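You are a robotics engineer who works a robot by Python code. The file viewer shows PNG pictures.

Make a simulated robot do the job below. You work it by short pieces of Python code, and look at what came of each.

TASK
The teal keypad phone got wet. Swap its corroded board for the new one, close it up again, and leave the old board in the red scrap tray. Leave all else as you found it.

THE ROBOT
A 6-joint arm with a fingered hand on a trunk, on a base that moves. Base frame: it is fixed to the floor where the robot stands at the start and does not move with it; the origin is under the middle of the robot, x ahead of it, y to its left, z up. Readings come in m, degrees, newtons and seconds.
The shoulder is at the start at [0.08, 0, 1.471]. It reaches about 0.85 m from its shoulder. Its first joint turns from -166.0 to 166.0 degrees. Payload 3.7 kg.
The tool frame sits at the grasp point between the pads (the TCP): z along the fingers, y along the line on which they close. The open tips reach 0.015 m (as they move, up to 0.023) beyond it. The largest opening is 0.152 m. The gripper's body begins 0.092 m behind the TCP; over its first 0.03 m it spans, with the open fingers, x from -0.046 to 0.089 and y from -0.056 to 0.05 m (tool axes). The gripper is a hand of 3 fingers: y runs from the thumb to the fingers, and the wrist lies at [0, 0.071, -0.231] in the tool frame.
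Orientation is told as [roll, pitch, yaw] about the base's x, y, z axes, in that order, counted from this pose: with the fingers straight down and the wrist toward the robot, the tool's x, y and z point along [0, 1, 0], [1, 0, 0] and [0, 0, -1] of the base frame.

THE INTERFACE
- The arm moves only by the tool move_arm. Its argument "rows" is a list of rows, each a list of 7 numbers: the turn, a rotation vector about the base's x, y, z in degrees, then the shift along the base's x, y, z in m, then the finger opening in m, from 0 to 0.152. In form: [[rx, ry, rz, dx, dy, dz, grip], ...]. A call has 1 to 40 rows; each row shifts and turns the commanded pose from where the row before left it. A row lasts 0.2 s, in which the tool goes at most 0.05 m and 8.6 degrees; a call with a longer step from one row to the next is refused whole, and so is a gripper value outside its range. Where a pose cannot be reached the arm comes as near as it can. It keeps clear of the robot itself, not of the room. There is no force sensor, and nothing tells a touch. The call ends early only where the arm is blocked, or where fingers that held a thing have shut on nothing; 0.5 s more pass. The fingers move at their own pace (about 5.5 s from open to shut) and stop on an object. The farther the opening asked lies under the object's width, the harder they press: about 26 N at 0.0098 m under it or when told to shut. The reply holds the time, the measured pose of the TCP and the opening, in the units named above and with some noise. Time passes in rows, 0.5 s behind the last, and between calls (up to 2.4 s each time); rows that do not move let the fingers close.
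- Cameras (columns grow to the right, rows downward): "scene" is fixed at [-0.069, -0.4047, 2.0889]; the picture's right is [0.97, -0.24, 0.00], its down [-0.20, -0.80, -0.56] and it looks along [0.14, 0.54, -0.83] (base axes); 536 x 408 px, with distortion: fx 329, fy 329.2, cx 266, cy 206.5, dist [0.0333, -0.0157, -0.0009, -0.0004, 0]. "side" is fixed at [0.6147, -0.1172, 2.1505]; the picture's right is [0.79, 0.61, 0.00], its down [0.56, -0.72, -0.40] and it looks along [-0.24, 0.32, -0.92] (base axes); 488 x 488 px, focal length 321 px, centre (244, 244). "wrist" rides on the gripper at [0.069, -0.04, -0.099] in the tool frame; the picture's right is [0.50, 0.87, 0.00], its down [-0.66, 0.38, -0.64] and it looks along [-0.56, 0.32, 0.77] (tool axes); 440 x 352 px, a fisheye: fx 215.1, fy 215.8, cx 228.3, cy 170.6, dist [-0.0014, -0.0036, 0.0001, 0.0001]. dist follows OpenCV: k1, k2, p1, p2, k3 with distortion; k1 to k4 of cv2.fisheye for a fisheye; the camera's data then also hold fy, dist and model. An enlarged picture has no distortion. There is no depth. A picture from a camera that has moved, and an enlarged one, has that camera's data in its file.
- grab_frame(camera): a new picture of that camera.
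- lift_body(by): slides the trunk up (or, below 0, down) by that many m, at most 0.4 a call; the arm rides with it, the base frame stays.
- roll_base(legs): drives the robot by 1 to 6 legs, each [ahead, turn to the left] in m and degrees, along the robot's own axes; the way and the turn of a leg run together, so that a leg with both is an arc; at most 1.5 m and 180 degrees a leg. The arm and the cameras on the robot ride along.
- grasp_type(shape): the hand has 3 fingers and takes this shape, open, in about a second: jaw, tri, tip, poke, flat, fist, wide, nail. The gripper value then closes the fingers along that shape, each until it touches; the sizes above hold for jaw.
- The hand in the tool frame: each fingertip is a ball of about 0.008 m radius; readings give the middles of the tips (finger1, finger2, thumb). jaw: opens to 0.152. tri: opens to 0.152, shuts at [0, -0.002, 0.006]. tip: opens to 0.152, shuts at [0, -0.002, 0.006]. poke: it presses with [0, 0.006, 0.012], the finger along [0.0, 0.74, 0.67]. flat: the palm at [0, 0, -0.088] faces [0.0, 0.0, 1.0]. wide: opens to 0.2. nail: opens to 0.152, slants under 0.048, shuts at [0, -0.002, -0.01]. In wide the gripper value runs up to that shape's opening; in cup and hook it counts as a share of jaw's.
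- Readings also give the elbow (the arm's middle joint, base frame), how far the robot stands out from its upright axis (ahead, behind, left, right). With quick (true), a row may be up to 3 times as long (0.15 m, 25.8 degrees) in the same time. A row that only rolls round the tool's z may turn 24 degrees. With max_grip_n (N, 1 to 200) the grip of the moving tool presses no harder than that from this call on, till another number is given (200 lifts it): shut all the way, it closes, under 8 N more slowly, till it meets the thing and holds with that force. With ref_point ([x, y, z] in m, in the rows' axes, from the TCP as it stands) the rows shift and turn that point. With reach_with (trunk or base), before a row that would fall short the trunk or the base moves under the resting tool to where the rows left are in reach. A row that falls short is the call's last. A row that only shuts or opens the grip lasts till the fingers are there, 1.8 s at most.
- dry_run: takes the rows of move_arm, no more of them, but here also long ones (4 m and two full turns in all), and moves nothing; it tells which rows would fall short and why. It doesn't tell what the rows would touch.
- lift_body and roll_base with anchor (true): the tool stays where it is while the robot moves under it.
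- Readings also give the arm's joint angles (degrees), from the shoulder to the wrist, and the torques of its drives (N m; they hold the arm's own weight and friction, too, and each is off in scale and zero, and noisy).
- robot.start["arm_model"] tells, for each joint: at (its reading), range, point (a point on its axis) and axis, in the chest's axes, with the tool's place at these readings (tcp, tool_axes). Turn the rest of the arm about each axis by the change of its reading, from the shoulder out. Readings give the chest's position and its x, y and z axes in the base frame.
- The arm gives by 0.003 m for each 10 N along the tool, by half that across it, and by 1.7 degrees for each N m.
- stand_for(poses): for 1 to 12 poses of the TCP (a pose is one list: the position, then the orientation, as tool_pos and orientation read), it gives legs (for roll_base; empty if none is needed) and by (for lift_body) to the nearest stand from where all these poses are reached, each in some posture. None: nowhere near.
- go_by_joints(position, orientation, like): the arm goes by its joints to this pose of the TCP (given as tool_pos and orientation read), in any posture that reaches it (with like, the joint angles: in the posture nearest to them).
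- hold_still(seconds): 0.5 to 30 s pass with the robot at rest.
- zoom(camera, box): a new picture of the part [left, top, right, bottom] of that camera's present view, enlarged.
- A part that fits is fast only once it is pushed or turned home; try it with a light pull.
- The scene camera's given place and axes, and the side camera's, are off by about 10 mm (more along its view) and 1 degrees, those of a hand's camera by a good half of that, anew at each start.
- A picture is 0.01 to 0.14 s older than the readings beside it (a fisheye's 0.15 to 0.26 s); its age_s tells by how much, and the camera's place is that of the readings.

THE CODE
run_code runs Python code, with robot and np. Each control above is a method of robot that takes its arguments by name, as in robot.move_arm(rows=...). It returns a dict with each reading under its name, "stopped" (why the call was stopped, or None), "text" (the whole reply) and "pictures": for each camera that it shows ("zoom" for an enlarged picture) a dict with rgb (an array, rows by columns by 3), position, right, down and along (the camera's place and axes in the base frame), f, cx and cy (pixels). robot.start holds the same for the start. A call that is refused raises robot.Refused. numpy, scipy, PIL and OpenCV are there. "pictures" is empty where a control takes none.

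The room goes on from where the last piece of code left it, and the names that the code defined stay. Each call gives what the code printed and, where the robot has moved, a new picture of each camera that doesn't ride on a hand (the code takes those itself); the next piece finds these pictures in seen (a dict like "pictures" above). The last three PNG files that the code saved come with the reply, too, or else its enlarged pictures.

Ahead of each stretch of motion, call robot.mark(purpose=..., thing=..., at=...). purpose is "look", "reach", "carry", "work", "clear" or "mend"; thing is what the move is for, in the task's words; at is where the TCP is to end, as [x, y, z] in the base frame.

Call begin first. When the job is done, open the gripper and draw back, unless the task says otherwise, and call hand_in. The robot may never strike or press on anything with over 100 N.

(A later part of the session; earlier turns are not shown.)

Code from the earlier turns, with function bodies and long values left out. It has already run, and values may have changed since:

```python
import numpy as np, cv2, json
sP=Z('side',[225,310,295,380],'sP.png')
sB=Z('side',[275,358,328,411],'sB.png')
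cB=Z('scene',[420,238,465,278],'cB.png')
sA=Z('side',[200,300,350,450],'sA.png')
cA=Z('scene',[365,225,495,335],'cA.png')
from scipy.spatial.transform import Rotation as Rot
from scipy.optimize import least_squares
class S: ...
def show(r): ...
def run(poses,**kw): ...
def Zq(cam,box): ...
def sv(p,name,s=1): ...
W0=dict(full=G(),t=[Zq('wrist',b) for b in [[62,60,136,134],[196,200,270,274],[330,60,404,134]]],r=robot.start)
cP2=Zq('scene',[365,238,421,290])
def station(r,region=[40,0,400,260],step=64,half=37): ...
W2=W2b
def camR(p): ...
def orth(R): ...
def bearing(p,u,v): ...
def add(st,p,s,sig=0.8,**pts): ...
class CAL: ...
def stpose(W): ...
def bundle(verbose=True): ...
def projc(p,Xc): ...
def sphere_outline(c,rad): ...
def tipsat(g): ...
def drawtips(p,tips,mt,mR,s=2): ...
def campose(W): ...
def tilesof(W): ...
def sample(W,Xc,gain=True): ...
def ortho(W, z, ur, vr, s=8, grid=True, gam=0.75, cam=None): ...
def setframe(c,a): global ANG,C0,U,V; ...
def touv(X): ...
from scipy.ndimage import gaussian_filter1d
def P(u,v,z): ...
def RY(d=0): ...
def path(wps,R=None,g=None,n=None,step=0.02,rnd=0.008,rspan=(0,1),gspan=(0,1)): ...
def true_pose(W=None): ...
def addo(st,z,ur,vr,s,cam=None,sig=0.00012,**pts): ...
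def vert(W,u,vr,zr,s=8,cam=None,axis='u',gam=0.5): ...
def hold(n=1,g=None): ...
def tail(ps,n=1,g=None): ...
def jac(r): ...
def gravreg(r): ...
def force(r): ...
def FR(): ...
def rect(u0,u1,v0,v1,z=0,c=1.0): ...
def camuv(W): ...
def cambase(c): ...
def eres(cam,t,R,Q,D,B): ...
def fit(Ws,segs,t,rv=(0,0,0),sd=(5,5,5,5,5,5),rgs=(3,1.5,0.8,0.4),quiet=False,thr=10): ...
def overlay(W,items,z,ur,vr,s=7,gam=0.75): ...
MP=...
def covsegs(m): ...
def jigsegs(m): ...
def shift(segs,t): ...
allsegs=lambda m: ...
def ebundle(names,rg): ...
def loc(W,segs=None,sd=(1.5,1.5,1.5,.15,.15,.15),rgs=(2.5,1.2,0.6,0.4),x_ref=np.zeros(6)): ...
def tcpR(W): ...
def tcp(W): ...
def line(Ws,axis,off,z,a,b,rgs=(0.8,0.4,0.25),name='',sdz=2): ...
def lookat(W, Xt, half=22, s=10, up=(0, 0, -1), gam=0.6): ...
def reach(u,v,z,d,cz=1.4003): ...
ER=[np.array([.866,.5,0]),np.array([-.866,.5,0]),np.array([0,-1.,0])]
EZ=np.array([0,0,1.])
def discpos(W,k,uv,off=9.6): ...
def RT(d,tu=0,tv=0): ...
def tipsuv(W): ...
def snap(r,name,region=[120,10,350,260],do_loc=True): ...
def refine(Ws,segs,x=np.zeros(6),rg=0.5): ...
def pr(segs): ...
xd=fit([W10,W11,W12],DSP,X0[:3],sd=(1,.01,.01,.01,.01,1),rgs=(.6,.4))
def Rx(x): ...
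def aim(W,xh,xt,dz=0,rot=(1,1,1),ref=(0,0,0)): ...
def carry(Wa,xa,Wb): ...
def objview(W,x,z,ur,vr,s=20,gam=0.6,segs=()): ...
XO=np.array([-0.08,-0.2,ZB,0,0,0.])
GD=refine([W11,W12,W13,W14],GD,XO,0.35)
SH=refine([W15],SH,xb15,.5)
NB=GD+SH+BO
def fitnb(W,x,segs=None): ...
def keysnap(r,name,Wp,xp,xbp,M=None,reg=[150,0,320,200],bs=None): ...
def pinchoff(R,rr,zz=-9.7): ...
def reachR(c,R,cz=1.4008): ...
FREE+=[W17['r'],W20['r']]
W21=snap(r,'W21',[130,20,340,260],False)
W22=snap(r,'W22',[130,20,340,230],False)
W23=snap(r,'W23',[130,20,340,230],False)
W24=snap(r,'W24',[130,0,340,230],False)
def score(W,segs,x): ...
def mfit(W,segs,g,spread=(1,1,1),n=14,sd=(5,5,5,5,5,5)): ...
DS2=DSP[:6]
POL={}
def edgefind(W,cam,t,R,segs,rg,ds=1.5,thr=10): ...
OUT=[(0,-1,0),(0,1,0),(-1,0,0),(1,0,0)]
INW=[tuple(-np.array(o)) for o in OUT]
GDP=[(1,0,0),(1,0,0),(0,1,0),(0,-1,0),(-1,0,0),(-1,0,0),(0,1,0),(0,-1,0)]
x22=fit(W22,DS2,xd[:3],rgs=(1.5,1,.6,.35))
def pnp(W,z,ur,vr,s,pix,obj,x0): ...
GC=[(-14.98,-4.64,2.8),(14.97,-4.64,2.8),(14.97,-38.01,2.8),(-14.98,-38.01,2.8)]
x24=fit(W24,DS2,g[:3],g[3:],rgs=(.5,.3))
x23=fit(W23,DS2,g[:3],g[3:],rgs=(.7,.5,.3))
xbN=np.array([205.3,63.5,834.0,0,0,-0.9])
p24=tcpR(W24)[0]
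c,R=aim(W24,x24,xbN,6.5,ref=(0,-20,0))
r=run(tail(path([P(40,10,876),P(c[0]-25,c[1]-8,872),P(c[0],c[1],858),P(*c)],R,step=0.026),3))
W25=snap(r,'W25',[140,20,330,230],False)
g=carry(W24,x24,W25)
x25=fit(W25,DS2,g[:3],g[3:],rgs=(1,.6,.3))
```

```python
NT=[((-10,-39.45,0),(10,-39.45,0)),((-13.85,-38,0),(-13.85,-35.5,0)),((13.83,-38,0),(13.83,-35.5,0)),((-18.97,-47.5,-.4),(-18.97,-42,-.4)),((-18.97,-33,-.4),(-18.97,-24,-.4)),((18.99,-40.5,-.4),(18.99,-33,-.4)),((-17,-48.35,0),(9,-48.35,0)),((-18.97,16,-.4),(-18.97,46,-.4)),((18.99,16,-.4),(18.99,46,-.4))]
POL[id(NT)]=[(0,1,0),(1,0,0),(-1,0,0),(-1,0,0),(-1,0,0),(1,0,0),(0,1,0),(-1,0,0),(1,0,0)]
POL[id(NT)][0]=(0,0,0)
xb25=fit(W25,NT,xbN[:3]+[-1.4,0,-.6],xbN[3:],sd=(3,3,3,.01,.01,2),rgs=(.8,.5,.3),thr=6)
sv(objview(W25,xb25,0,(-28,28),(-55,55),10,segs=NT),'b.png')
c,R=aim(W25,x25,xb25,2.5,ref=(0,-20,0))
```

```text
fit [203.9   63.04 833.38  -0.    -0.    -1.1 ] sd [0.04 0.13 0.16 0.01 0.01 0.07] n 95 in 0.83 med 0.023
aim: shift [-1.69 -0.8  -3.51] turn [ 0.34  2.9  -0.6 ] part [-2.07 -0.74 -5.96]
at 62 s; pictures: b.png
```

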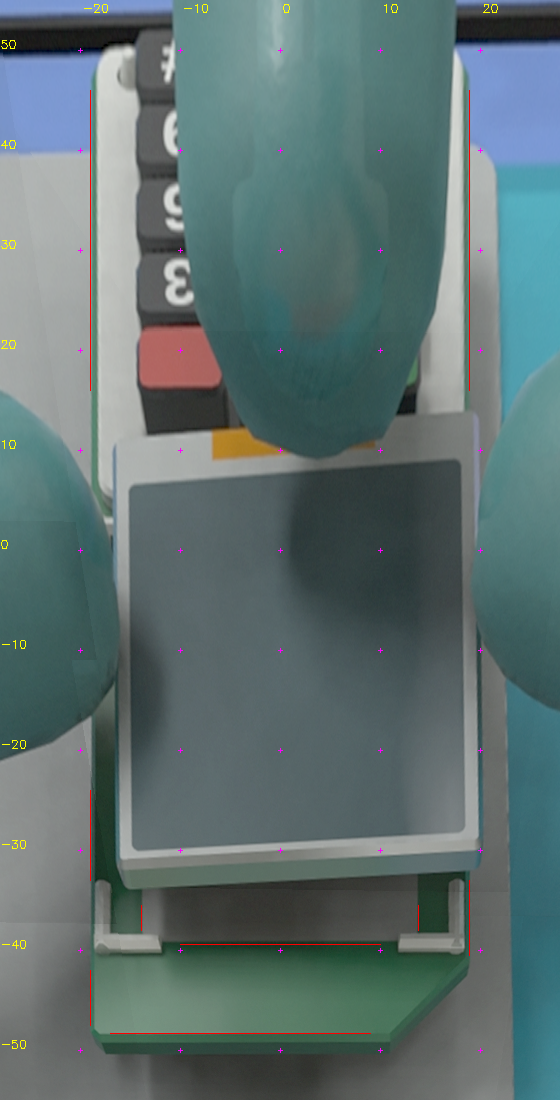

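```python
NT[0]=((-10,-39.45,0),(10,-39.45,0))
def dsnap(r,name,Wp,xp,xbp):
    W=snap(r,name,[160,50,320,200],False);g=carry(Wp,xp,W);x=fit(W,DS2,g[:3],g[3:],rgs=(1,.6,.3));print('in-hand change',np.round(x-g,2))
    xb=fit(W,NT,xbp[:3],xbp[3:],sd=(3,3,1,.01,.01,1),rgs=(2,1.2),thr=6,quiet=True);xb=mfit(W,NT,xb,spread=(.5,1,.5),n=10,sd=(3,3,3,.01,.01,2));return W,x,xb
c,R=aim(W25,x25,xb25,2.5,rot=(1,.85,1),ref=(0,-20,0))
r=run(tail(path([P(*c)],R,n=3),3))
W26,x26,xb26=dsnap(r,'W26',W25,x25,xb25)
c,R=aim(W26,x26,xb26,0,ref=(0,-20,0))
sv(objview(W26,xb26,0,(-28,28),(-55,55),10,segs=NT),'b.png')
```

```text
aim: shift [-1.72 -0.8  -3.49] turn [ 0.34  2.46 -0.6 ] part [-2.07 -0.74 -5.96]
stopped None
clock 64.0
tool_pos [0.7698, 0.0065, 0.841]
orientation [-13.7, -10.1, 125.2]
grip_width 0.0219
fingertips [[0.0252, 0.0138, -0.0091], [0.0007, 0.0004, -0.0151], [-0.0003, -0.0251, -0.0085]]
joint angles [-23.0, 12.3, 0.0, 85.0, -22.4, -73.9, -109.0]
joint torques [-0.27, 8.52, -0.63, 4.36, -0.45, 0.29, -0.04]
robot x, y, heading [0.2622, -0.0358, -14.6]
chest position [0.263, -0.0331, 1.4008]
cmd [0.7692 0.0088 0.841 ] err mm [ 0.5942 -2.286   0.034 ]
force (array([ 0. ,  0.1, -0.3]), array([-0.03, -0.01, -0.02])) 
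tips [[181.8, 42.6, 846.4], [206.6, 53.5, 855.5], [228.3, 42.9, 844.9]]
fit [204.99  62.66 836.53  -0.35   2.18  -1.78] sd [0.08 0.23 0.17 0.23 0.42 0.21] n 84 in 0.99 med 0.004
in-hand change [ 0.55  0.   -0.27 -0.17  2.42 -0.36]
fit [205.39  63.09 834.03  -0.    -0.    -1.11] sd [0.04 0.14 0.16 0.01 0.01 0.07] n 92 in 0.84 med 0.026
aim: shift [ 0.28  0.42 -2.45] turn [ 0.33 -2.19  0.67] part [ 0.64  0.42 -2.63]
at 64 s; pictures: scene, side, b.png
```

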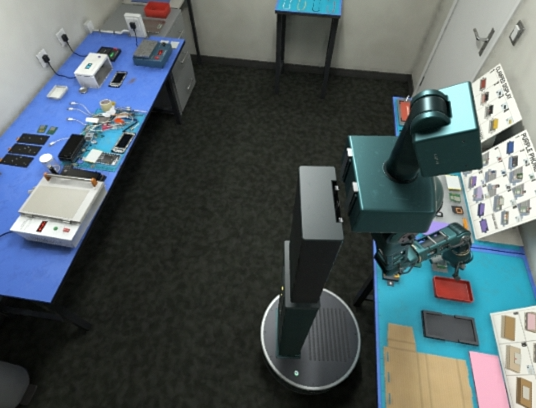

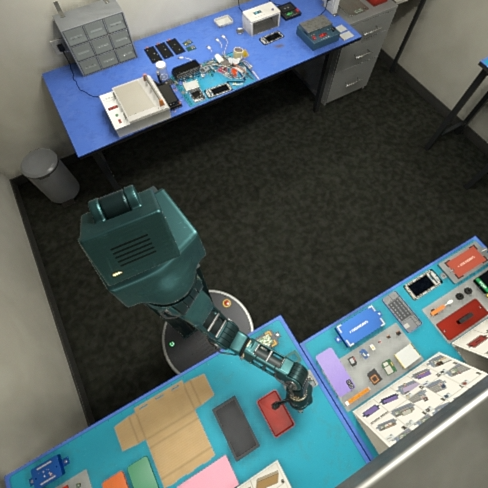

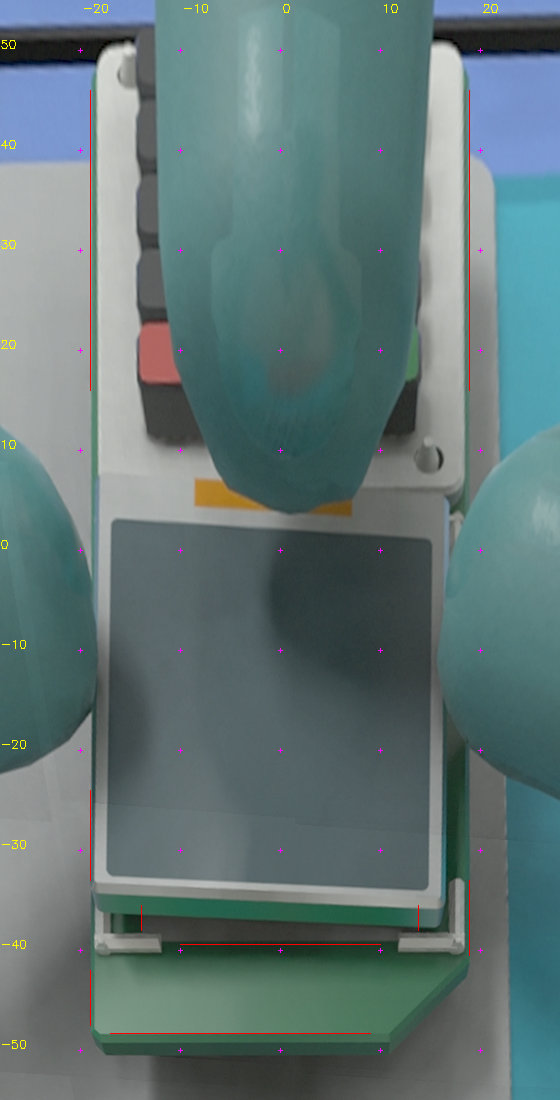

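```python
c,R=aim(W26,x26,xb26,-1.2,rot=(1,.7,.8),ref=(0,-20,0))
robot.mark(purpose='work',thing='screen',at=P(*c).tolist())
c0=touv(S.p)
r=run(tail([(P(c[0],c[1],z),R,0.0) for z in (c0[2]-0.7,c0[2]-1.7,c0[2]-2.8,c[2])],3))
W27,x27,xb27=dsnap(r,'W27',W26,x26,xb26)
c,R=aim(W27,x27,xb27,0,ref=(0,-20,0))
sv(np.hstack([objview(W27,xb27,0,(-28,28),(-55,25),12),objview(W22,x22,0,(-28,28),(-55,25),12)]),'b.png')
```

```text
aim: shift [ 0.37  0.41 -3.68] turn [ 0.33 -1.53  0.54] part [ 0.64  0.42 -2.63]
stopped None
clock 65.9
tool_pos [0.7708, 0.0087, 0.8372]
orientation [-14.7, -8.9, 125.9]
grip_width 0.022
fingertips [[0.0252, 0.0138, -0.0091], [0.0007, 0.0004, -0.0151], [-0.0003, -0.0251, -0.0085]]
joint angles [-23.4, 11.7, 0.0, 84.9, -23.3, -71.9, -108.3]
joint torques [-0.35, 7.33, -0.71, 3.62, -0.39, 0.16, -0.11]
robot x, y, heading [0.2622, -0.0358, -14.6]
chest position [0.2626, -0.0332, 1.4008]
cmd [0.7697 0.009  0.8373] err mm [ 1.0928 -0.324  -0.091 ]
force (array([-0.2,  0.2, -2.5]), array([-0.02, -0.01,  0.  ])) 
tips [[183.1, 44.4, 841.8], [207.5, 55.5, 851.5], [229.6, 45.1, 841.5]]
fit [206.25  64.72 833.01   0.67   0.68  -1.14] sd [0.08 0.23 0.16 0.23 0.42 0.21] n 84 in 0.99 med 0.004
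in-hand change [-0.06  0.    0.43  0.84  0.1   0.1 ]
fit [205.99  63.92 832.9   -0.    -0.    -1.1 ] sd [0.04 0.13 0.15 0.01 0.01 0.07] n 90 in 0.9 med 0.015
aim: shift [-0.31 -0.75 -0.03] turn [-0.68 -0.67  0.05] part [-0.25 -0.81  0.12]
at 66 s; pictures: scene, side, b.png
```

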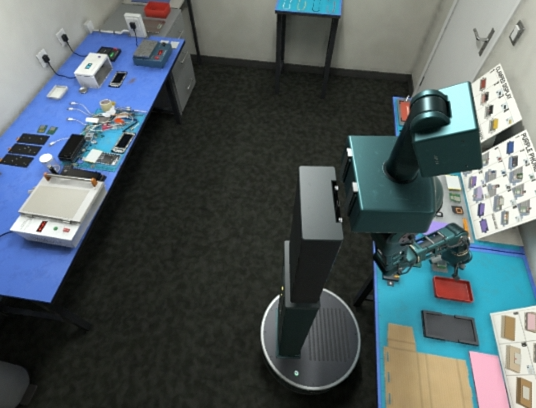

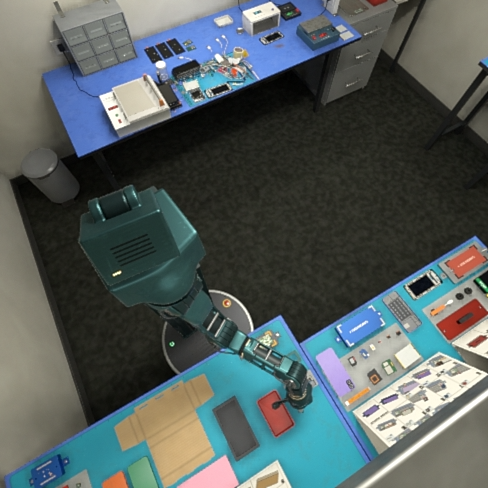

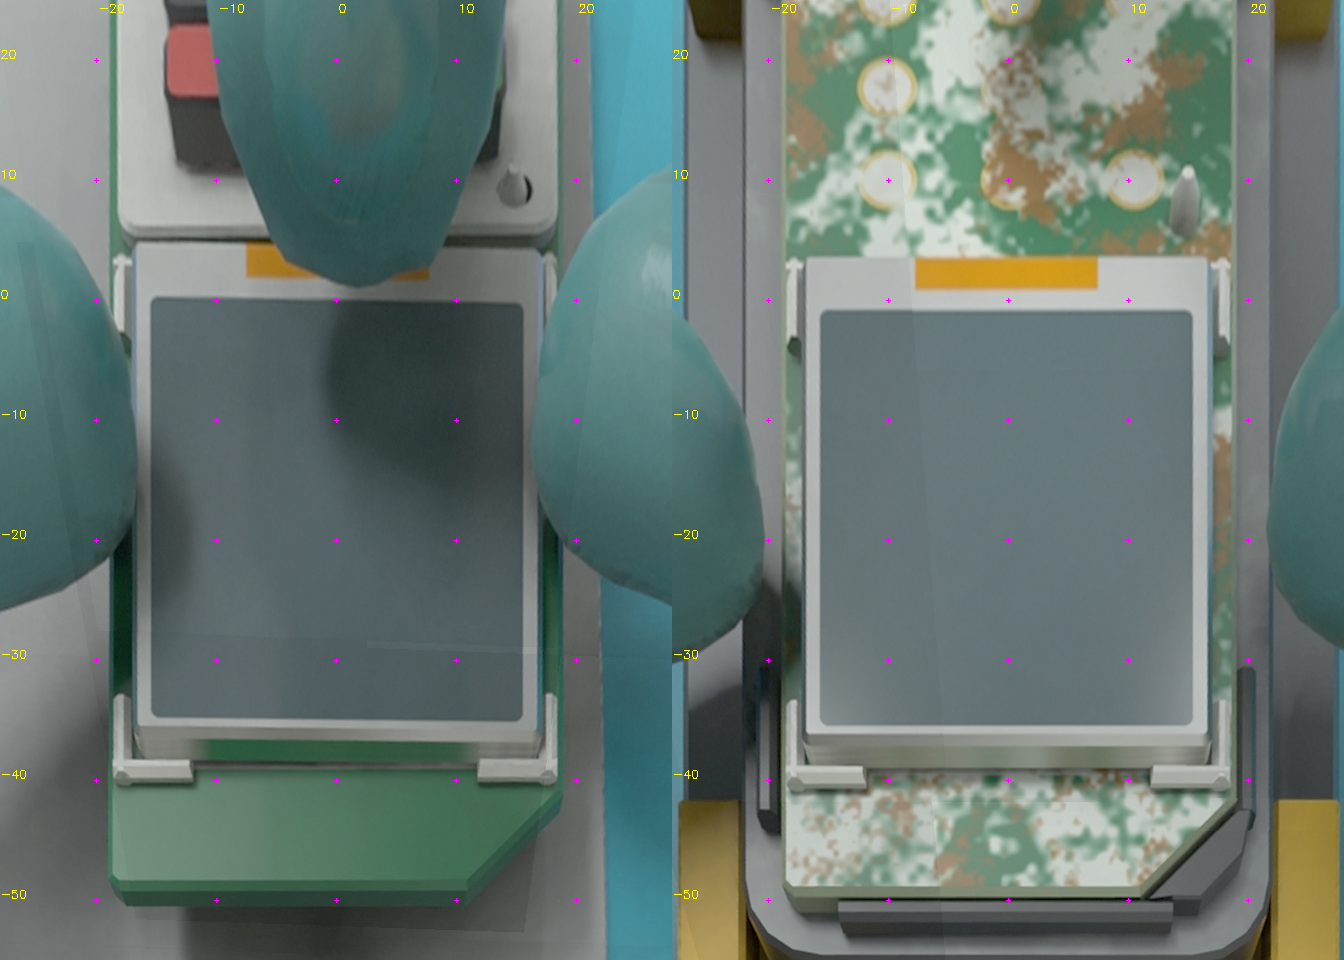

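```python
c=touv(S.p)+[-0.1,-1.0,-1.2]
r=run(tail(path([P(*c)],R,n=2),3))
W28,x28,xb28=dsnap(r,'W28',W27,x27,xb27)
c,R=aim(W28,x28,xb28,0,ref=(0,-20,0))
sv(np.hstack([objview(W28,xb28,0,(-28,28),(-55,25),12),objview(W22,x22,0,(-28,28),(-55,25),12)]),'b.png')
```

```text
stopped None
clock 67.4
tool_pos [0.7706, 0.0087, 0.837]
orientation [-14.8, -8.1, 126.2]
grip_width 0.0221
fingertips [[0.0252, 0.0138, -0.0091], [0.0007, 0.0004, -0.0151], [-0.0001, -0.0243, -0.0099]]
joint angles [-23.8, 11.4, 0.0, 85.1, -24.0, -71.5, -108.1]
joint torques [0.09, 6.91, -0.72, 2.88, -0.53, 0.06, -0.13]
robot x, y, heading [0.2622, -0.0358, -14.6]
chest position [0.2626, -0.0328, 1.4001]
cmd [0.7692 0.0081 0.8361] err mm [1.3726 0.5591 0.909 ]
force (array([ 1. , -0.1, -4.8]), array([-0.04,  0.09, -0.02])) 
tips [[182.9, 44.3, 842.4], [207.1, 55.6, 852.4], [228.6, 45.1, 844.1]]
fit [205.91  64.66 833.86   0.05  -0.2   -0.75] sd [0.08 0.23 0.17 0.23 0.42 0.21] n 84 in 1.0 med 0.005
in-hand change [-0.11 -0.01  0.09 -0.28 -0.15  0.08]
fit [205.92  63.88 834.02  -0.    -0.    -0.98] sd [0.04 0.13 0.15 0.01 0.01 0.07] n 92 in 0.91 med 0.015
aim: shift [ 0.01 -0.78  0.16] turn [-0.05  0.2  -0.23] part [-0.07 -0.77  0.18]
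at 67 s; pictures: scene, side, b.png
```

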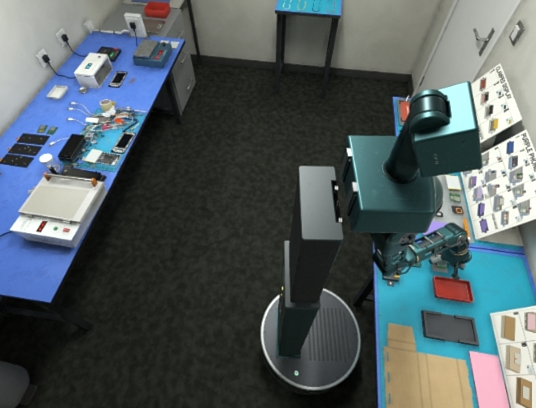

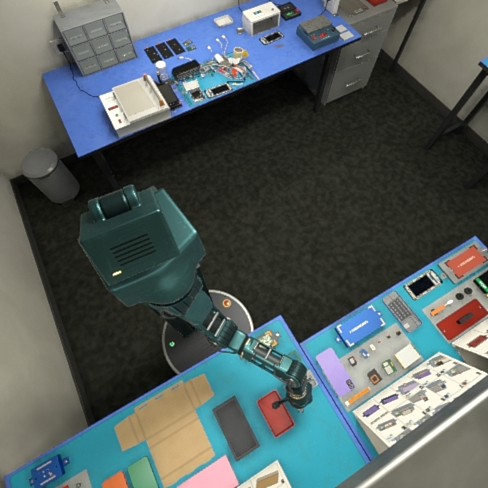

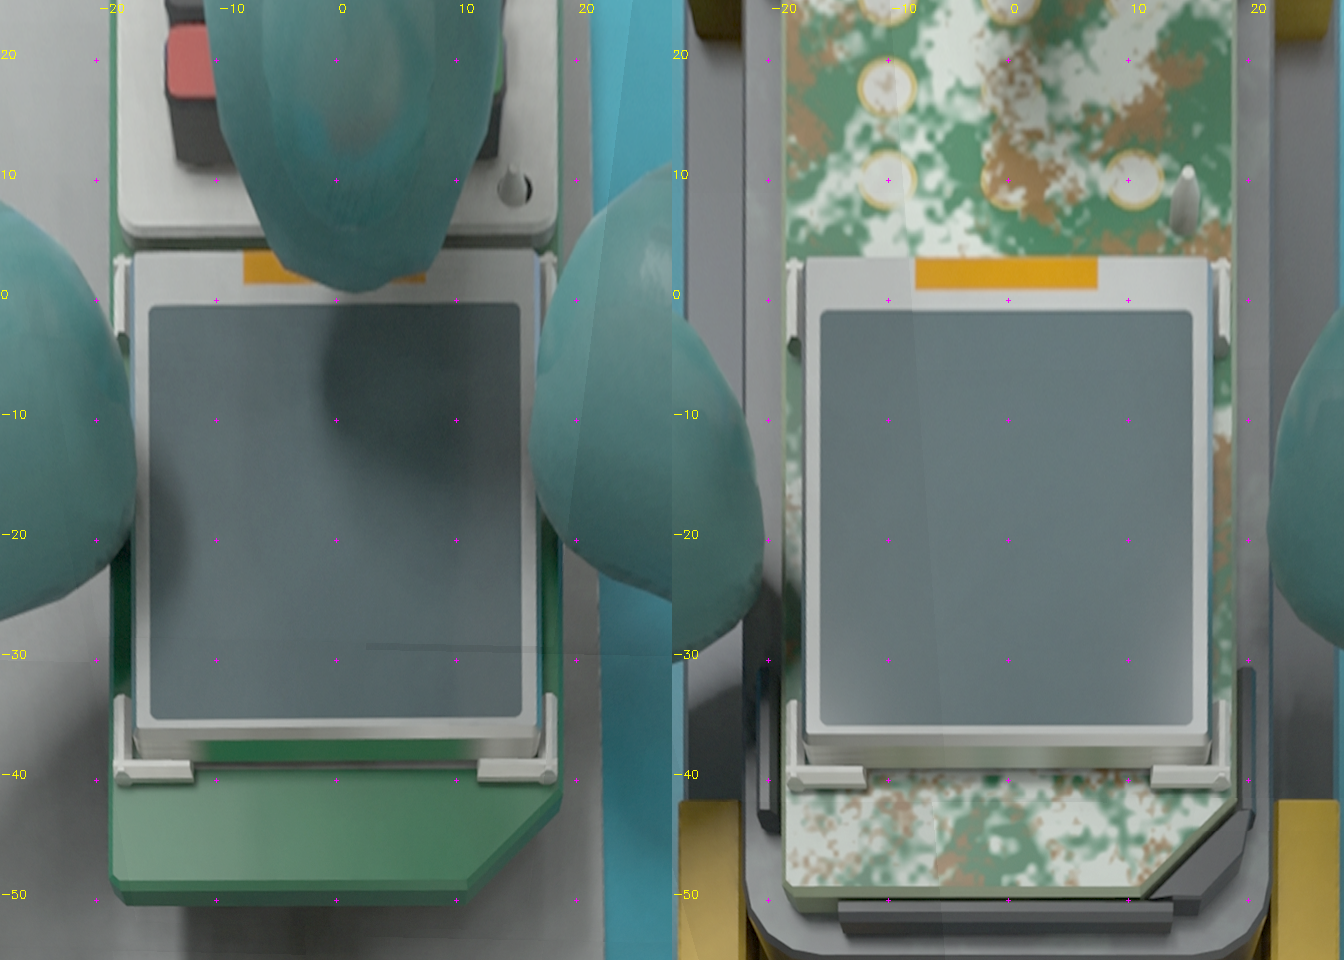

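```python
c=touv(S.p)
robot.mark(purpose='clear',thing='screen',at=P(c[0],c[1],860).tolist())
r=run([(P(c[0],c[1],c[2]+2.0),S.R,0.047)]*3)
W29=snap(r,'W29',[20,0,400,220],False);xb29=mfit(W29,NT,xb28,spread=(.5,1,.5),n=10,sd=(3,3,3,.01,.01,2));x29=fit(W29,DS2,xb29[:3]+[0,.7,0],xb29[3:],rgs=(1,.6,.3))
def calfix(items):
    p0=items[0][0];o0=touv(p0['position']);R_=FR().T@orth(camR(p0));B=np.array([bearing(p,u,v) for p,u,v,X in items]);X=np.array([i[3] for i in items],float)
    def f(x):
        d=(X-o0-x[:3])@(Rx(x)@R_);d/=np.linalg.norm(d,axis=1)[:,None];return np.r_[(d-B).ravel()/0.0004,x[:3]/10,x[3:]/1]
    so=least_squares(f,np.zeros(6));print(np.round(so.x,2),so.cost);return o0+so.x[:3],Rx(so.x)@R_
K3=dict(bp=(0,82.3,826),bm=(0,-82.3,826),red=(-9.4,11.4,853.5),green=(9.3,11.4,853.5),spk=(0,-46,852.8),orn=(205.7,61.05,834.4),b1=(186.7,111.2,834.2),b2=(224.7,111.2,834.2))
CS=calfix([(sP,367,173,K3['bp']),(sP,118,322,K3['bm']),(sP,254.5,215.5,K3['red']),(sP,271.5,246,K3['green']),(sP,175,284,K3['spk']),(sB,249,262,K3['orn']),(sB,326,153,K3['b1']),(sB,376,240,K3['b2'])])
CC=calfix([(cP2,234.5,66,K3['bp']),(cP2,250,353.5,K3['bm']),(cP2,239,160.5,K3['red']),(cP2,276,165.5,K3['green']),(cP2,263,266,K3['spk']),(cB,249,198,K3['orn']),(cB,185,82,K3['b1']),(cB,282,92,K3['b2'])])
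def fview(p,cam,z,ur,vr,s=4):
    W=dict(full=dict(W0['full'],rgb=W0['full']['rgb']*0),t=[p],cam=cam);return ortho(W,z/1e3,ur,vr,s,cam=cambase(cam))
W2['cam']=W2['cam']
sv(np.vstack([np.hstack([fview(sA,CS,840,(150,320),(-125,-10)),fview(cA,CC,840,(150,320),(-125,-10))]),np.hstack([overlay(W,[],840,(150,320),(-125,-10),4) for W in (W2,W29)])]),'a.png')
```

```text
stopped None
clock 68.5
tool_pos [0.7719, 0.0083, 0.8375]
orientation [-14.7, -8.1, 126.2]
grip_width 0.0486
fingertips [[0.0357, 0.0206, -0.0001], [-0.019, 0.0112, -0.0111], [0.0004, -0.0346, -0.0078]]
joint angles [-23.8, 11.3, 0.0, 85.3, -24.0, -71.7, -108.2]
joint torques [-0.11, 6.42, -0.65, 2.96, -0.06, 0.01, -0.1]
robot x, y, heading [0.2622, -0.0358, -14.6]
chest position [0.263, -0.0331, 1.4002]
cmd [0.7692 0.0081 0.8381] err mm [ 2.6726  0.1591 -0.591 ]
force (array([-0.4,  0.3, -4.3]), array([0.14, 0.11, 0.02])) 
tips [[169.7, 39.7, 832.5], [206.5, 76.1, 855.4], [235.1, 38.0, 840.9]]
fit [205.92  69.21 828.14  -0.    -0.    -1.22] sd [0.06 0.23 0.21 0.01 0.01 0.09] n 63 in 0.83 med 0.023
fit [204.87  70.29 828.33  -0.02  -5.32  -1.14] sd [0.63 3.77 3.9  4.47 0.69 0.54] n 40 in 1.0 med 0.005
[-6.02  0.1   3.48 -0.3   0.65 -0.07] 2.042540971878789
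[-5.98  4.56 -0.9   0.14  0.04  0.3 ] 2.637789133574336
at 68 s; pictures: scene, side, a.png
```

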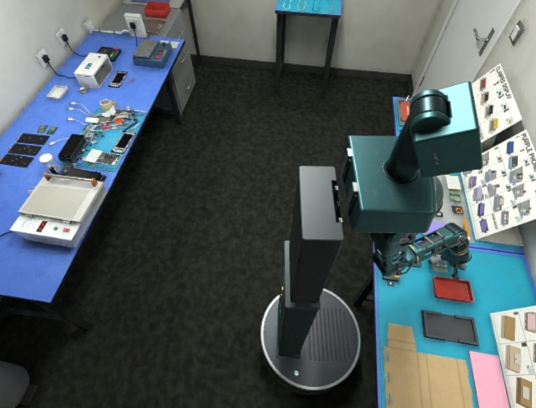

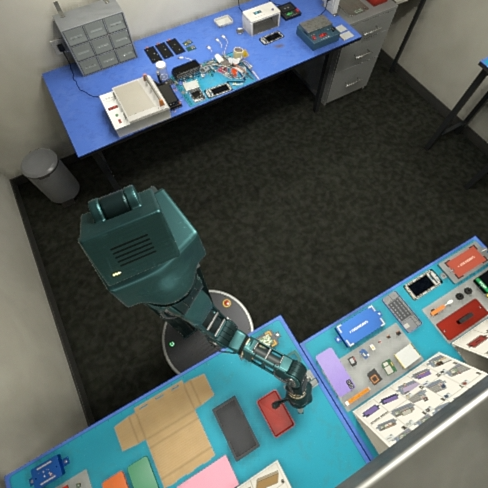

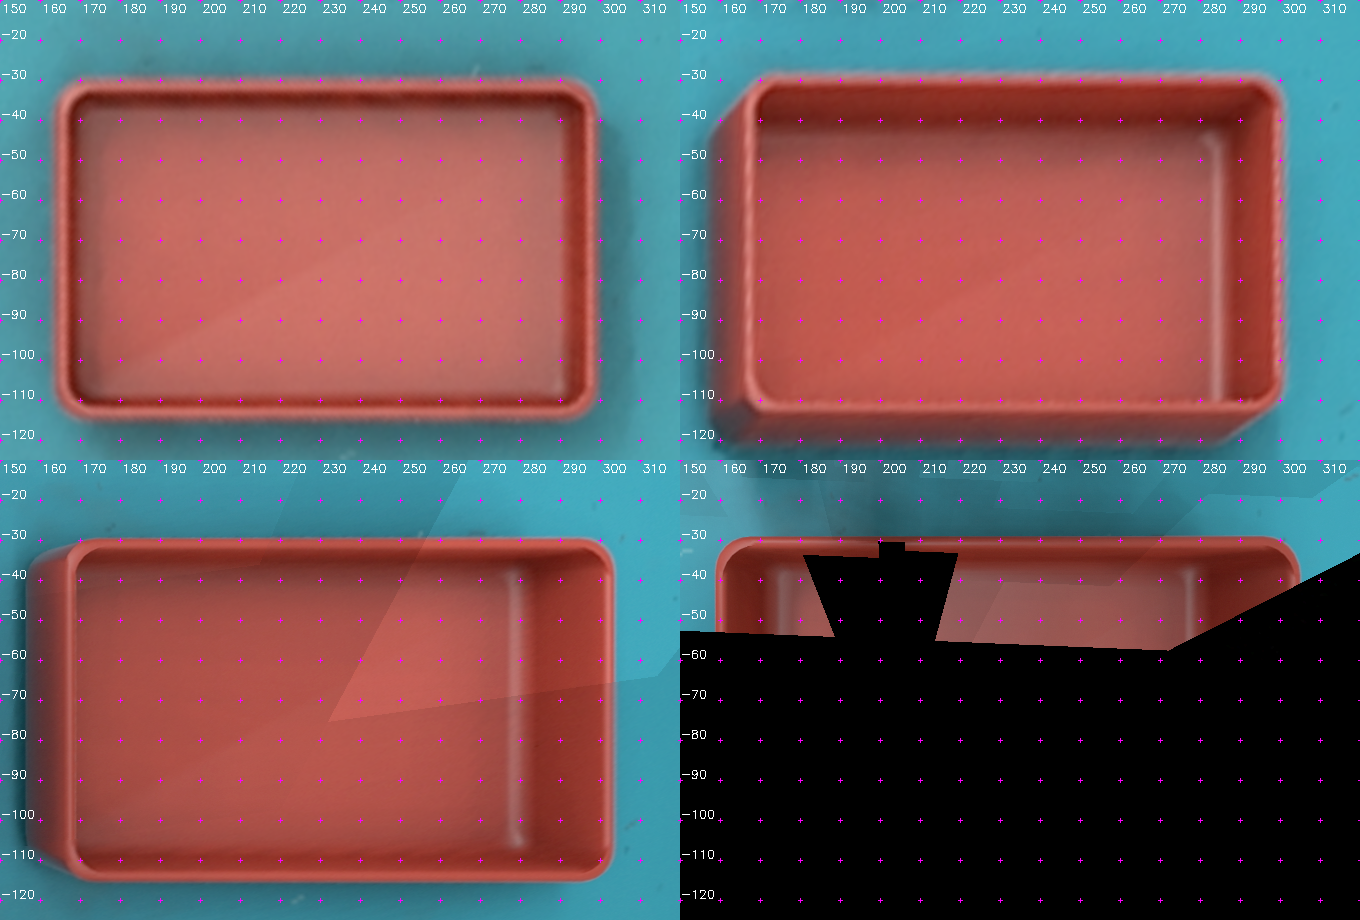

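```python
sv(W29['full'],'a.png',2);sv(objview(W29,xb28,0,(-45,45),(-70,55),8),'b.png');sv(Zq('scene',[420,238,465,278]),'c.png')
```

```text
at 68 s; pictures: a.png, b.png, c.png
```

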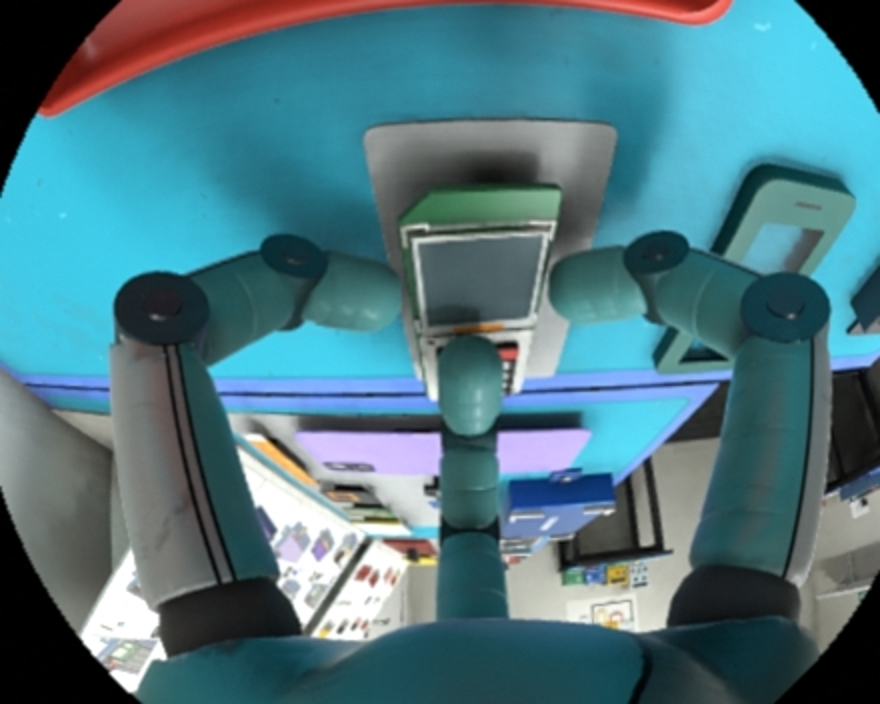

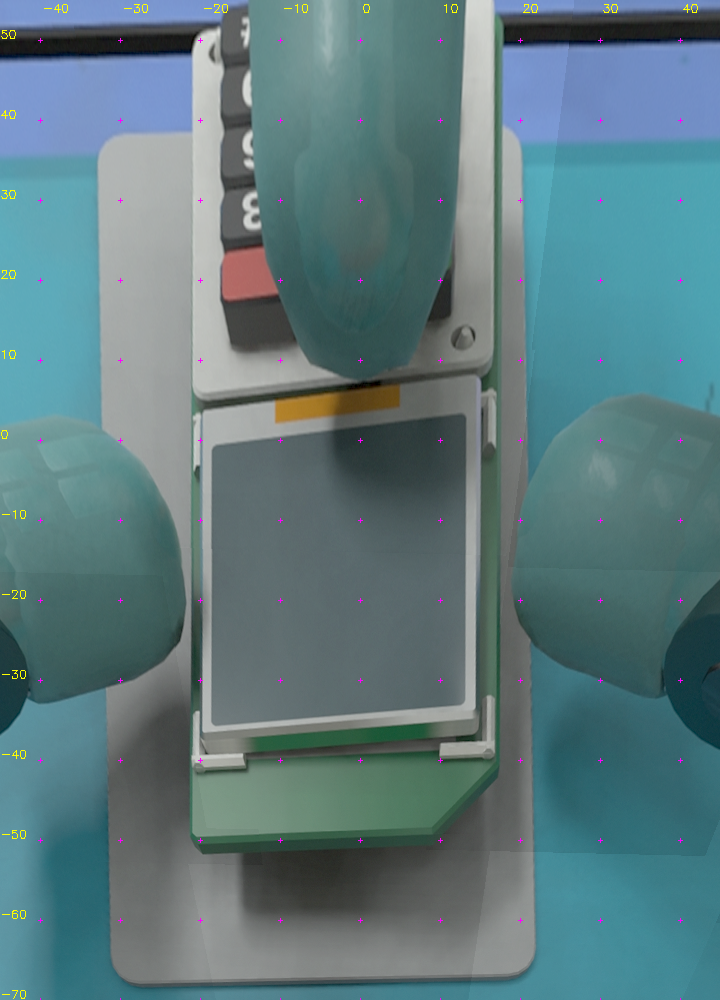

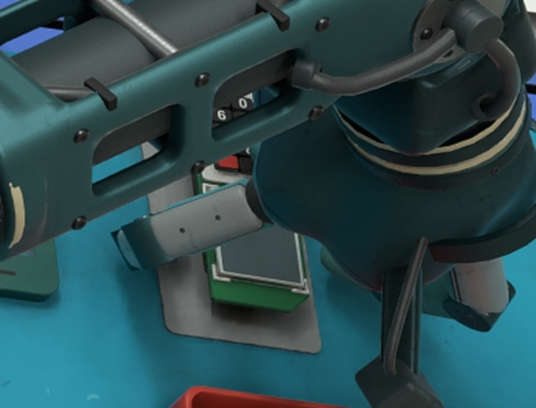

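```python
r=robot.hold_still(seconds=0.6);show(r)
W30=snap(r,'W30',[160,50,320,220],False);xb30=mfit(W30,NT,xb28,spread=(1,1,.5),n=14,sd=(3,3,3,.01,.01,2));x30=mfit(W30,DS2,xb30+[0,.7,0,0,0,0])
sv(W30['full'],'a.png',2);sv(np.hstack([objview(W30,xb30,0,(-28,28),(-55,55),10,segs=NT),objview(W28,xb28,0,(-28,28),(-55,55),10)]),'b.png')
```

```text
stopped None
clock 69.1
tool_pos [0.7697, 0.0076, 0.8359]
orientation [-14.6, -8.2, 126.1]
grip_width 0.0516
fingertips [[0.0309, 0.0184, -0.0048], [-0.0265, 0.0157, -0.01], [-0.0005, -0.0317, -0.0093]]
joint angles [-23.9, 11.3, 0.0, 85.3, -24.0, -71.7, -108.1]
joint torques [-0.49, 8.27, -0.79, 4.57, -0.43, 0.24, -0.07]
robot x, y, heading [0.2622, -0.0358, -14.6]
chest position [0.2625, -0.0341, 1.4004]
force (array([-0.8, -0. ,  0.7]), array([-0.05, -0.04, -0.02])) 
tips [[173.2, 41.3, 836.6], [206.0, 84.9, 855.5], [232.3, 39.8, 841.6]]
fit [204.69  60.39 836.5   -0.    -0.    -0.62] sd [0.06 0.21 0.25 0.01 0.01 0.11] n 75 in 0.83 med 0.036
fit [202.79  62.67 834.37   0.09  -0.22  -1.12] sd [0.08 0.23 0.16 0.23 0.42 0.21] n 84 in 1.0 med 0.005
at 69 s; pictures: scene, side, a.png, b.png
```

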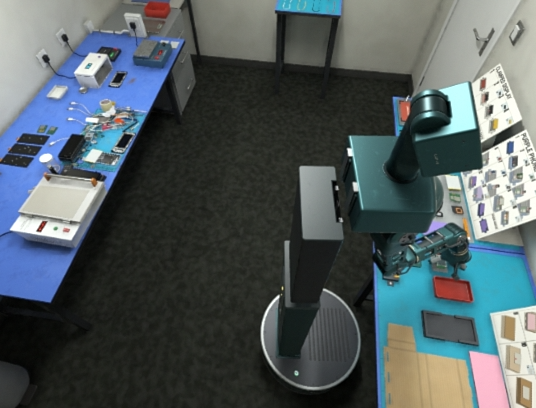

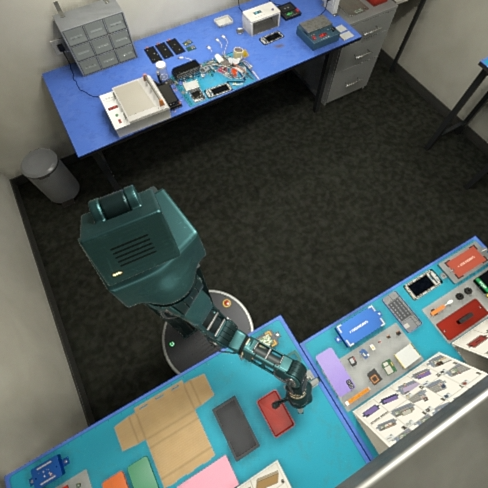

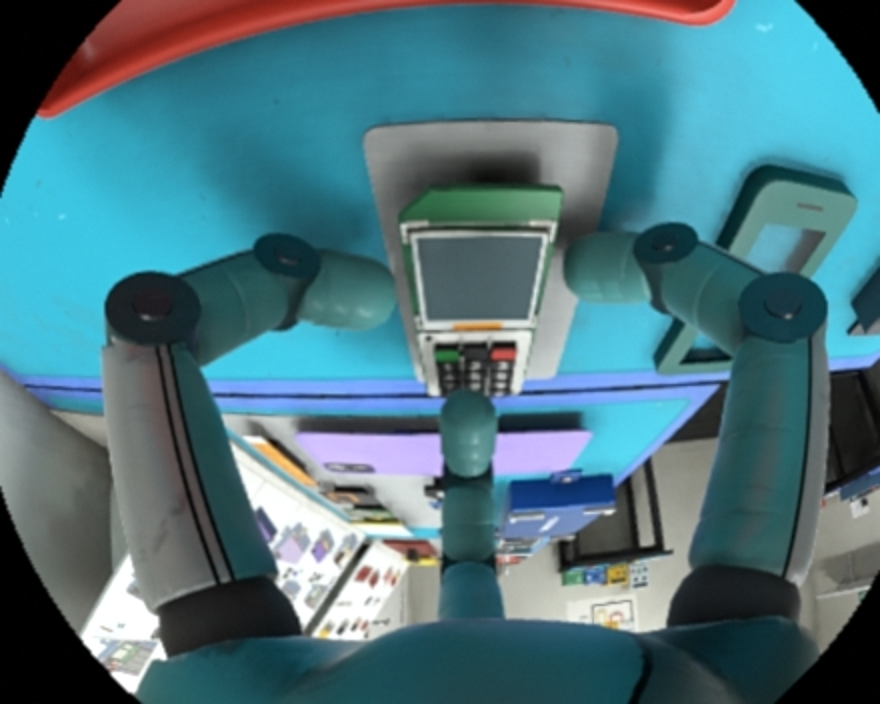

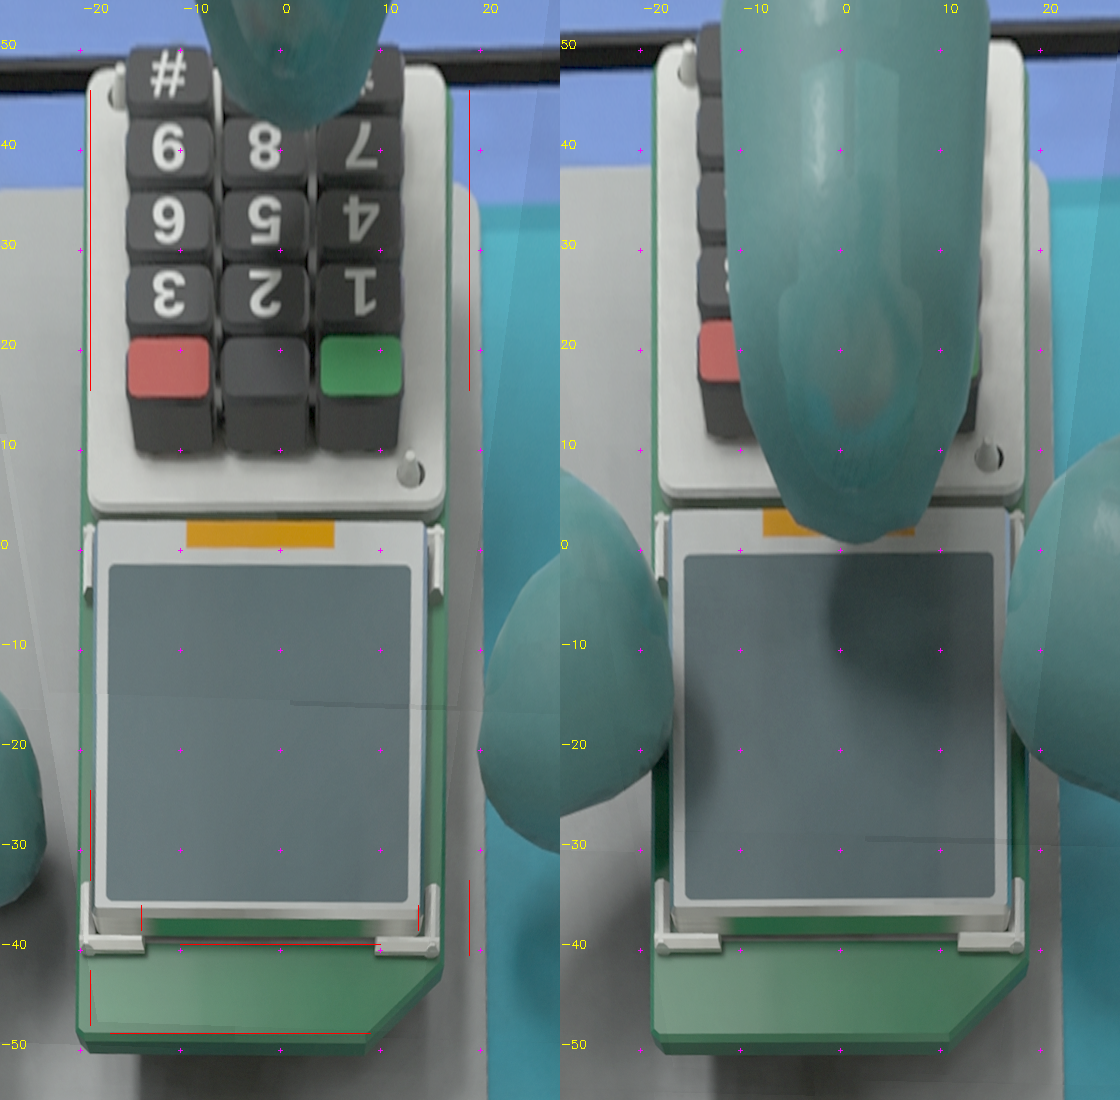

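```python
FREE+=[W26['r'],W30['r']]
def fingercaps(rr,r2):
    caps=[]
    for k in range(3):
        q=r2 if k==1 else rr;e=ER[k]
        a=e*(q+0.5)+EZ*(-8.4);b=e*(q+21)+EZ*(-19.5);c=e*(q+44)+EZ*(-45)
        caps+=[a+(b-a)*t for t in np.linspace(0,1,8)]+[b+(c-b)*t for t in np.linspace(0,1,8)]
    return np.array(caps)
def rimclear(pts):
    du=np.abs(pts[:,0]-231.5)-66.5;dv=np.abs(pts[:,1]+72.3)-41.5
    d=np.where((du<0)&(dv<0),-np.maximum(du,dv),np.hypot(np.maximum(du,0),np.maximum(dv,0)))
    return (np.hypot(d,np.maximum(pts[:,2]-842,0))-1.5-9.8).min()
BC=np.array([[a*19,b*48.8,-3] for a in (-1,1) for b in (-1,1)])
for th in (12,16):
    Rg=FR().T@RT(-30,th);pg=np.array([0,-1.5,6.7])-pinchoff(RT(-30,th),30.3)
    for yaw in (-80,-90):
        for pit in (-18,-12,0,12,20):
            Rb=Rot.from_euler('xz',[pit,yaw],degrees=True).as_matrix()
            for z in np.arange(826,860,0.5):
                t=np.array([231.5,-72.3,z]);pp=t+Rb@pg
                if rimclear(pp+fingercaps(32,26)@(Rb@Rg).T)>1:break
            print(th,yaw,pit,'board z',z,'low corner',round((t+BC@Rb.T)[:,2].min()-823.5,1),reachR(pp,FR()@Rb@Rg),reachR(pp+[0,0,25],FR()@Rb@Rg)[1:])
```

```text
12 -80 -18 board z 844.0 low corner 2.6 ([-12, 39, 39, -30, -109, -54], 6, np.float64(0.0)) (0, np.float64(0.0015))
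12 -80 -12 board z 843.0 low corner 6.4 ([-12, 31, 54, -32, -110, -54], 4, np.float64(0.0)) (0, np.float64(0.0051))
12 -80 0 board z 844.5 low corner 18.0 ([-13, 21, 73, -33, -109, -51], 6, np.float64(0.0)) (1, np.float64(0.0))
12 -80 12 board z 846.5 low corner 9.9 ([-15, 12, 85, -34, -103, -46], 12, np.float64(0.0)) (7, np.float64(0.0))
12 -80 20 board z 848.0 low corner 5.0 ([-16, 7, 91, -35, -97, -41], 18, np.float64(0.0)) (13, np.float64(0.0))
12 -90 -18 board z 844.0 low corner 2.6 ([-10, 42, 33, -25, -110, -45], 5, np.float64(0.0)) (0, np.float64(0.0173))
12 -90 -12 board z 843.0 low corner 6.4 ([-11, 34, 50, -27, -113, -45], 1, np.float64(0.0)) (0, np.float64(0.0268))
12 -90 0 board z 844.0 low corner 17.5 ([-13, 23, 70, -30, -112, -42], 2, np.float64(0.0)) (0, np.float64(0.0152))
12 -90 12 board z 846.0 low corner 9.4 ([-15, 14, 82, -33, -108, -36], 7, np.float64(0.0)) (2, np.float64(0.0))
12 -90 20 board z 848.0 low corner 5.0 ([-18, 9, 88, -35, -103, -31], 12, np.float64(0.0)) (7, np.float64(0.0))
16 -80 -18 board z 843.0 low corner 1.6 ([-12, 34, 49, -31, -110, -54], 4, np.float64(0.0)) (0, np.float64(0.0044))
16 -80 -12 board z 843.5 low corner 6.9 ([-12, 28, 61, -32, -110, -54], 4, np.float64(0.0)) (0, np.float64(0.0024))
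16 -80 0 board z 845.0 low corner 18.5 ([-14, 18, 78, -33, -107, -50], 8, np.float64(0.0)) (3, np.float64(0.0))
16 -80 12 board z 847.0 low corner 10.4 ([-15, 10, 88, -35, -100, -43], 15, np.float64(0.0)) (10, np.float64(0.0))
16 -80 20 board z 848.5 low corner 5.5 ([-17, 5, 93, -36, -94, -38], 21, np.float64(0.0)) (16, np.float64(0.0))
16 -90 -18 board z 842.5 low corner 1.1 ([-10, 36, 45, -27, -112, -45], 2, np.float64(0.0)) (0, np.float64(0.0235))
16 -90 -12 board z 843.0 low corner 6.4 ([-11, 30, 58, -28, -114, -44], 1, np.float64(0.0)) (0, np.float64(0.0258))
16 -90 0 board z 844.5 low corner 18.0 ([-14, 20, 74, -31, -111, -40], 3, np.float64(0.0)) (0, np.float64(0.0053))
16 -90 12 board z 846.5 low corner 9.9 ([-16, 12, 85, -34, -105, -34], 9, np.float64(0.0)) (5, np.float64(0.0))
16 -90 20 board z 848.5 low corner 5.5 ([-19, 7, 90, -36, -100, -28], 14, np.float64(0.0)) (10, np.float64(0.0))
at 69 s; pictures: none, as the robot has not moved
```

```python
yu,yv,ye,zy=MP['yu'],MP['yv'],MP['ye'],MP['zy'];J2=[];pl=[]
for a in (-1,1):
    J2+=[((a*yu,-yv+1,zy),(a*yu,-ye-1,zy)),((a*yu,ye+2,zy),(a*yu,yv-1,zy)),((a*(yu-.7),-ye,zy),(a*(yu-5.2),-ye,zy)),((a*(yu-.7),yv,zy),(a*(yu-8),yv,zy)),((a*11,-yv,838.4),(a*28,-yv,838.4))]
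    pl+=[(0,0,0),(0,0,0),(0,-1,0),(0,0,0),(0,1,0)]
J2=[s if i%5!=4 else refine([W21,W22],[s],rg=0.8)[0] for i,s in enumerate(J2)];pr(J2);POL[id(J2)]=pl
for W in (W22,W23,W24):loc(W,J2)
RB=RT(-30.5,14,-0.7);cB_=np.array([-0.1,-1.7,855.0])-pinchoff(RB,30.3);print(cB_)
c=touv(S.p)
robot.mark(purpose='reach',thing='corroded board',at=P(*cB_).tolist())
r=run(tail(path([P(c[0],c[1],868),P(c[0]-40,c[1]-10,880),P(cB_[0]+25,cB_[1]+8,878),P(cB_[0],cB_[1],872),P(cB_[0],cB_[1],cB_[2]+8)],RB,0.047,step=0.03,rspan=(0.2,0.9)),3));FREE.append(r)
W31=snap(r,'W31',[130,0,340,240],False);loc(W31,J2);print(tipsuv(W31))
OB=[((-18.6,-47,0),(-18.6,-42,0)),((-18.6,-33,0),(-18.6,-7,0)),((18.6,-33,0),(18.6,-7,0)),((-17,-48.6,0),(9,-48.6,0)),((-18.6,16,0),(-18.6,46,0)),((18.6,16,0),(18.6,46,0))]
sv(W31['full'],'a.png',2);sv(objview(W31,XO,0,(-35,35),(-65,65),8,segs=GD),'b.png')
```

```text
[(-29.58, -58.94, 842.78, -29.58, -38.71), (-29.58, 39.71, 842.78, -29.58, 58.94), (-28.88, -37.71, 842.78, -24.38, -37.71), (-28.88, 59.94, 842.78, -21.58, 59.94), (-11.0, -59.75, 838.4, -28.0, -59.75), (29.58, -58.94, 842.78, 29.58, -38.71), (29.58, 39.71, 842.78, 29.58, 58.94), (28.88, -37.71, 842.78, 24.38, -37.71), (28.88, 59.94, 842.78, 21.58, 59.94), (11.0, -59.72, 838.4, 28.0, -59.72)]
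fit [  0.3   -4.66 849.17  -0.02  -0.01  -0.  ] sd [0.06 0.1  0.11 0.1  0.14 0.04] n 89 in 0.81 med 0.016
  reading [  0.75  -5.92 850.06] true tcp [  1.2   -7.17 850.95  14.37   7.36 -29.19] cmd [205.61  57.89 838.09]
fit [  0.77  -1.85 854.31   0.09  -0.02  -0.03] sd [0.06 0.09 0.11 0.08 0.13 0.04] n 96 in 0.93 med 0.035
  reading [  0.87  -2.81 853.15] true tcp [  0.98  -3.77 851.99  14.31   7.35 -29.23] cmd [205.61  57.89 838.09]
fit [  0.08  -2.21 873.02   0.09  -0.02   0.09] sd [0.09 0.08 0.12 0.08 0.13 0.04] n 93 in 0.95 med 0.023
  reading [  0.53  -2.35 872.19] true tcp [  0.99  -2.5  871.35  14.28   7.32 -29.21] cmd [205.61  57.89 838.09]
[  0.1268  15.3455 849.2553]
stopped None
clock 72.2
tool_pos [0.5642, 0.0476, 0.8562]
orientation [-12.5, -6.4, 127.2]
grip_width 0.0485
fingertips [[0.0287, 0.0159, -0.01], [-0.0265, 0.0157, -0.01], [-0.0005, -0.0317, -0.0093]]
joint angles [-48.8, -18.4, 0.0, 120.7, -33.1, -89.0, -91.2]
joint torques [-0.01, 0.55, -0.85, 4.56, -0.58, 0.22, -0.08]
robot x, y, heading [0.2622, -0.0358, -14.6]
chest position [0.2623, -0.0341, 1.4004]
cmd [0.5633 0.0486 0.8573] err mm [ 0.8791 -0.9629 -1.0553]
force (array([-0.5, -0.7,  1. ]), array([ 0.13, -0.02,  0.06])) 
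tips [[-27.0, -3.9, 862.0], [1.3, 42.0, 873.9], [28.8, -3.1, 862.2]]
fit [  1.4   14.48 857.89   0.05  -0.02  -0.04] sd [0.07 0.06 0.1  0.08 0.13 0.04] n 96 in 1.0 med 0.029
  reading [  1.44  14.54 856.67] true tcp [  1.48  14.59 855.45  12.5    6.45 -30.  ] cmd [  0.13  15.35 857.26]
[[-26.9  -3.9 860.8]
 [  1.3  42.1 872.6]
 [ 28.9  -3.  861. ]]
at 72 s; pictures: scene, side, a.png, b.png
```

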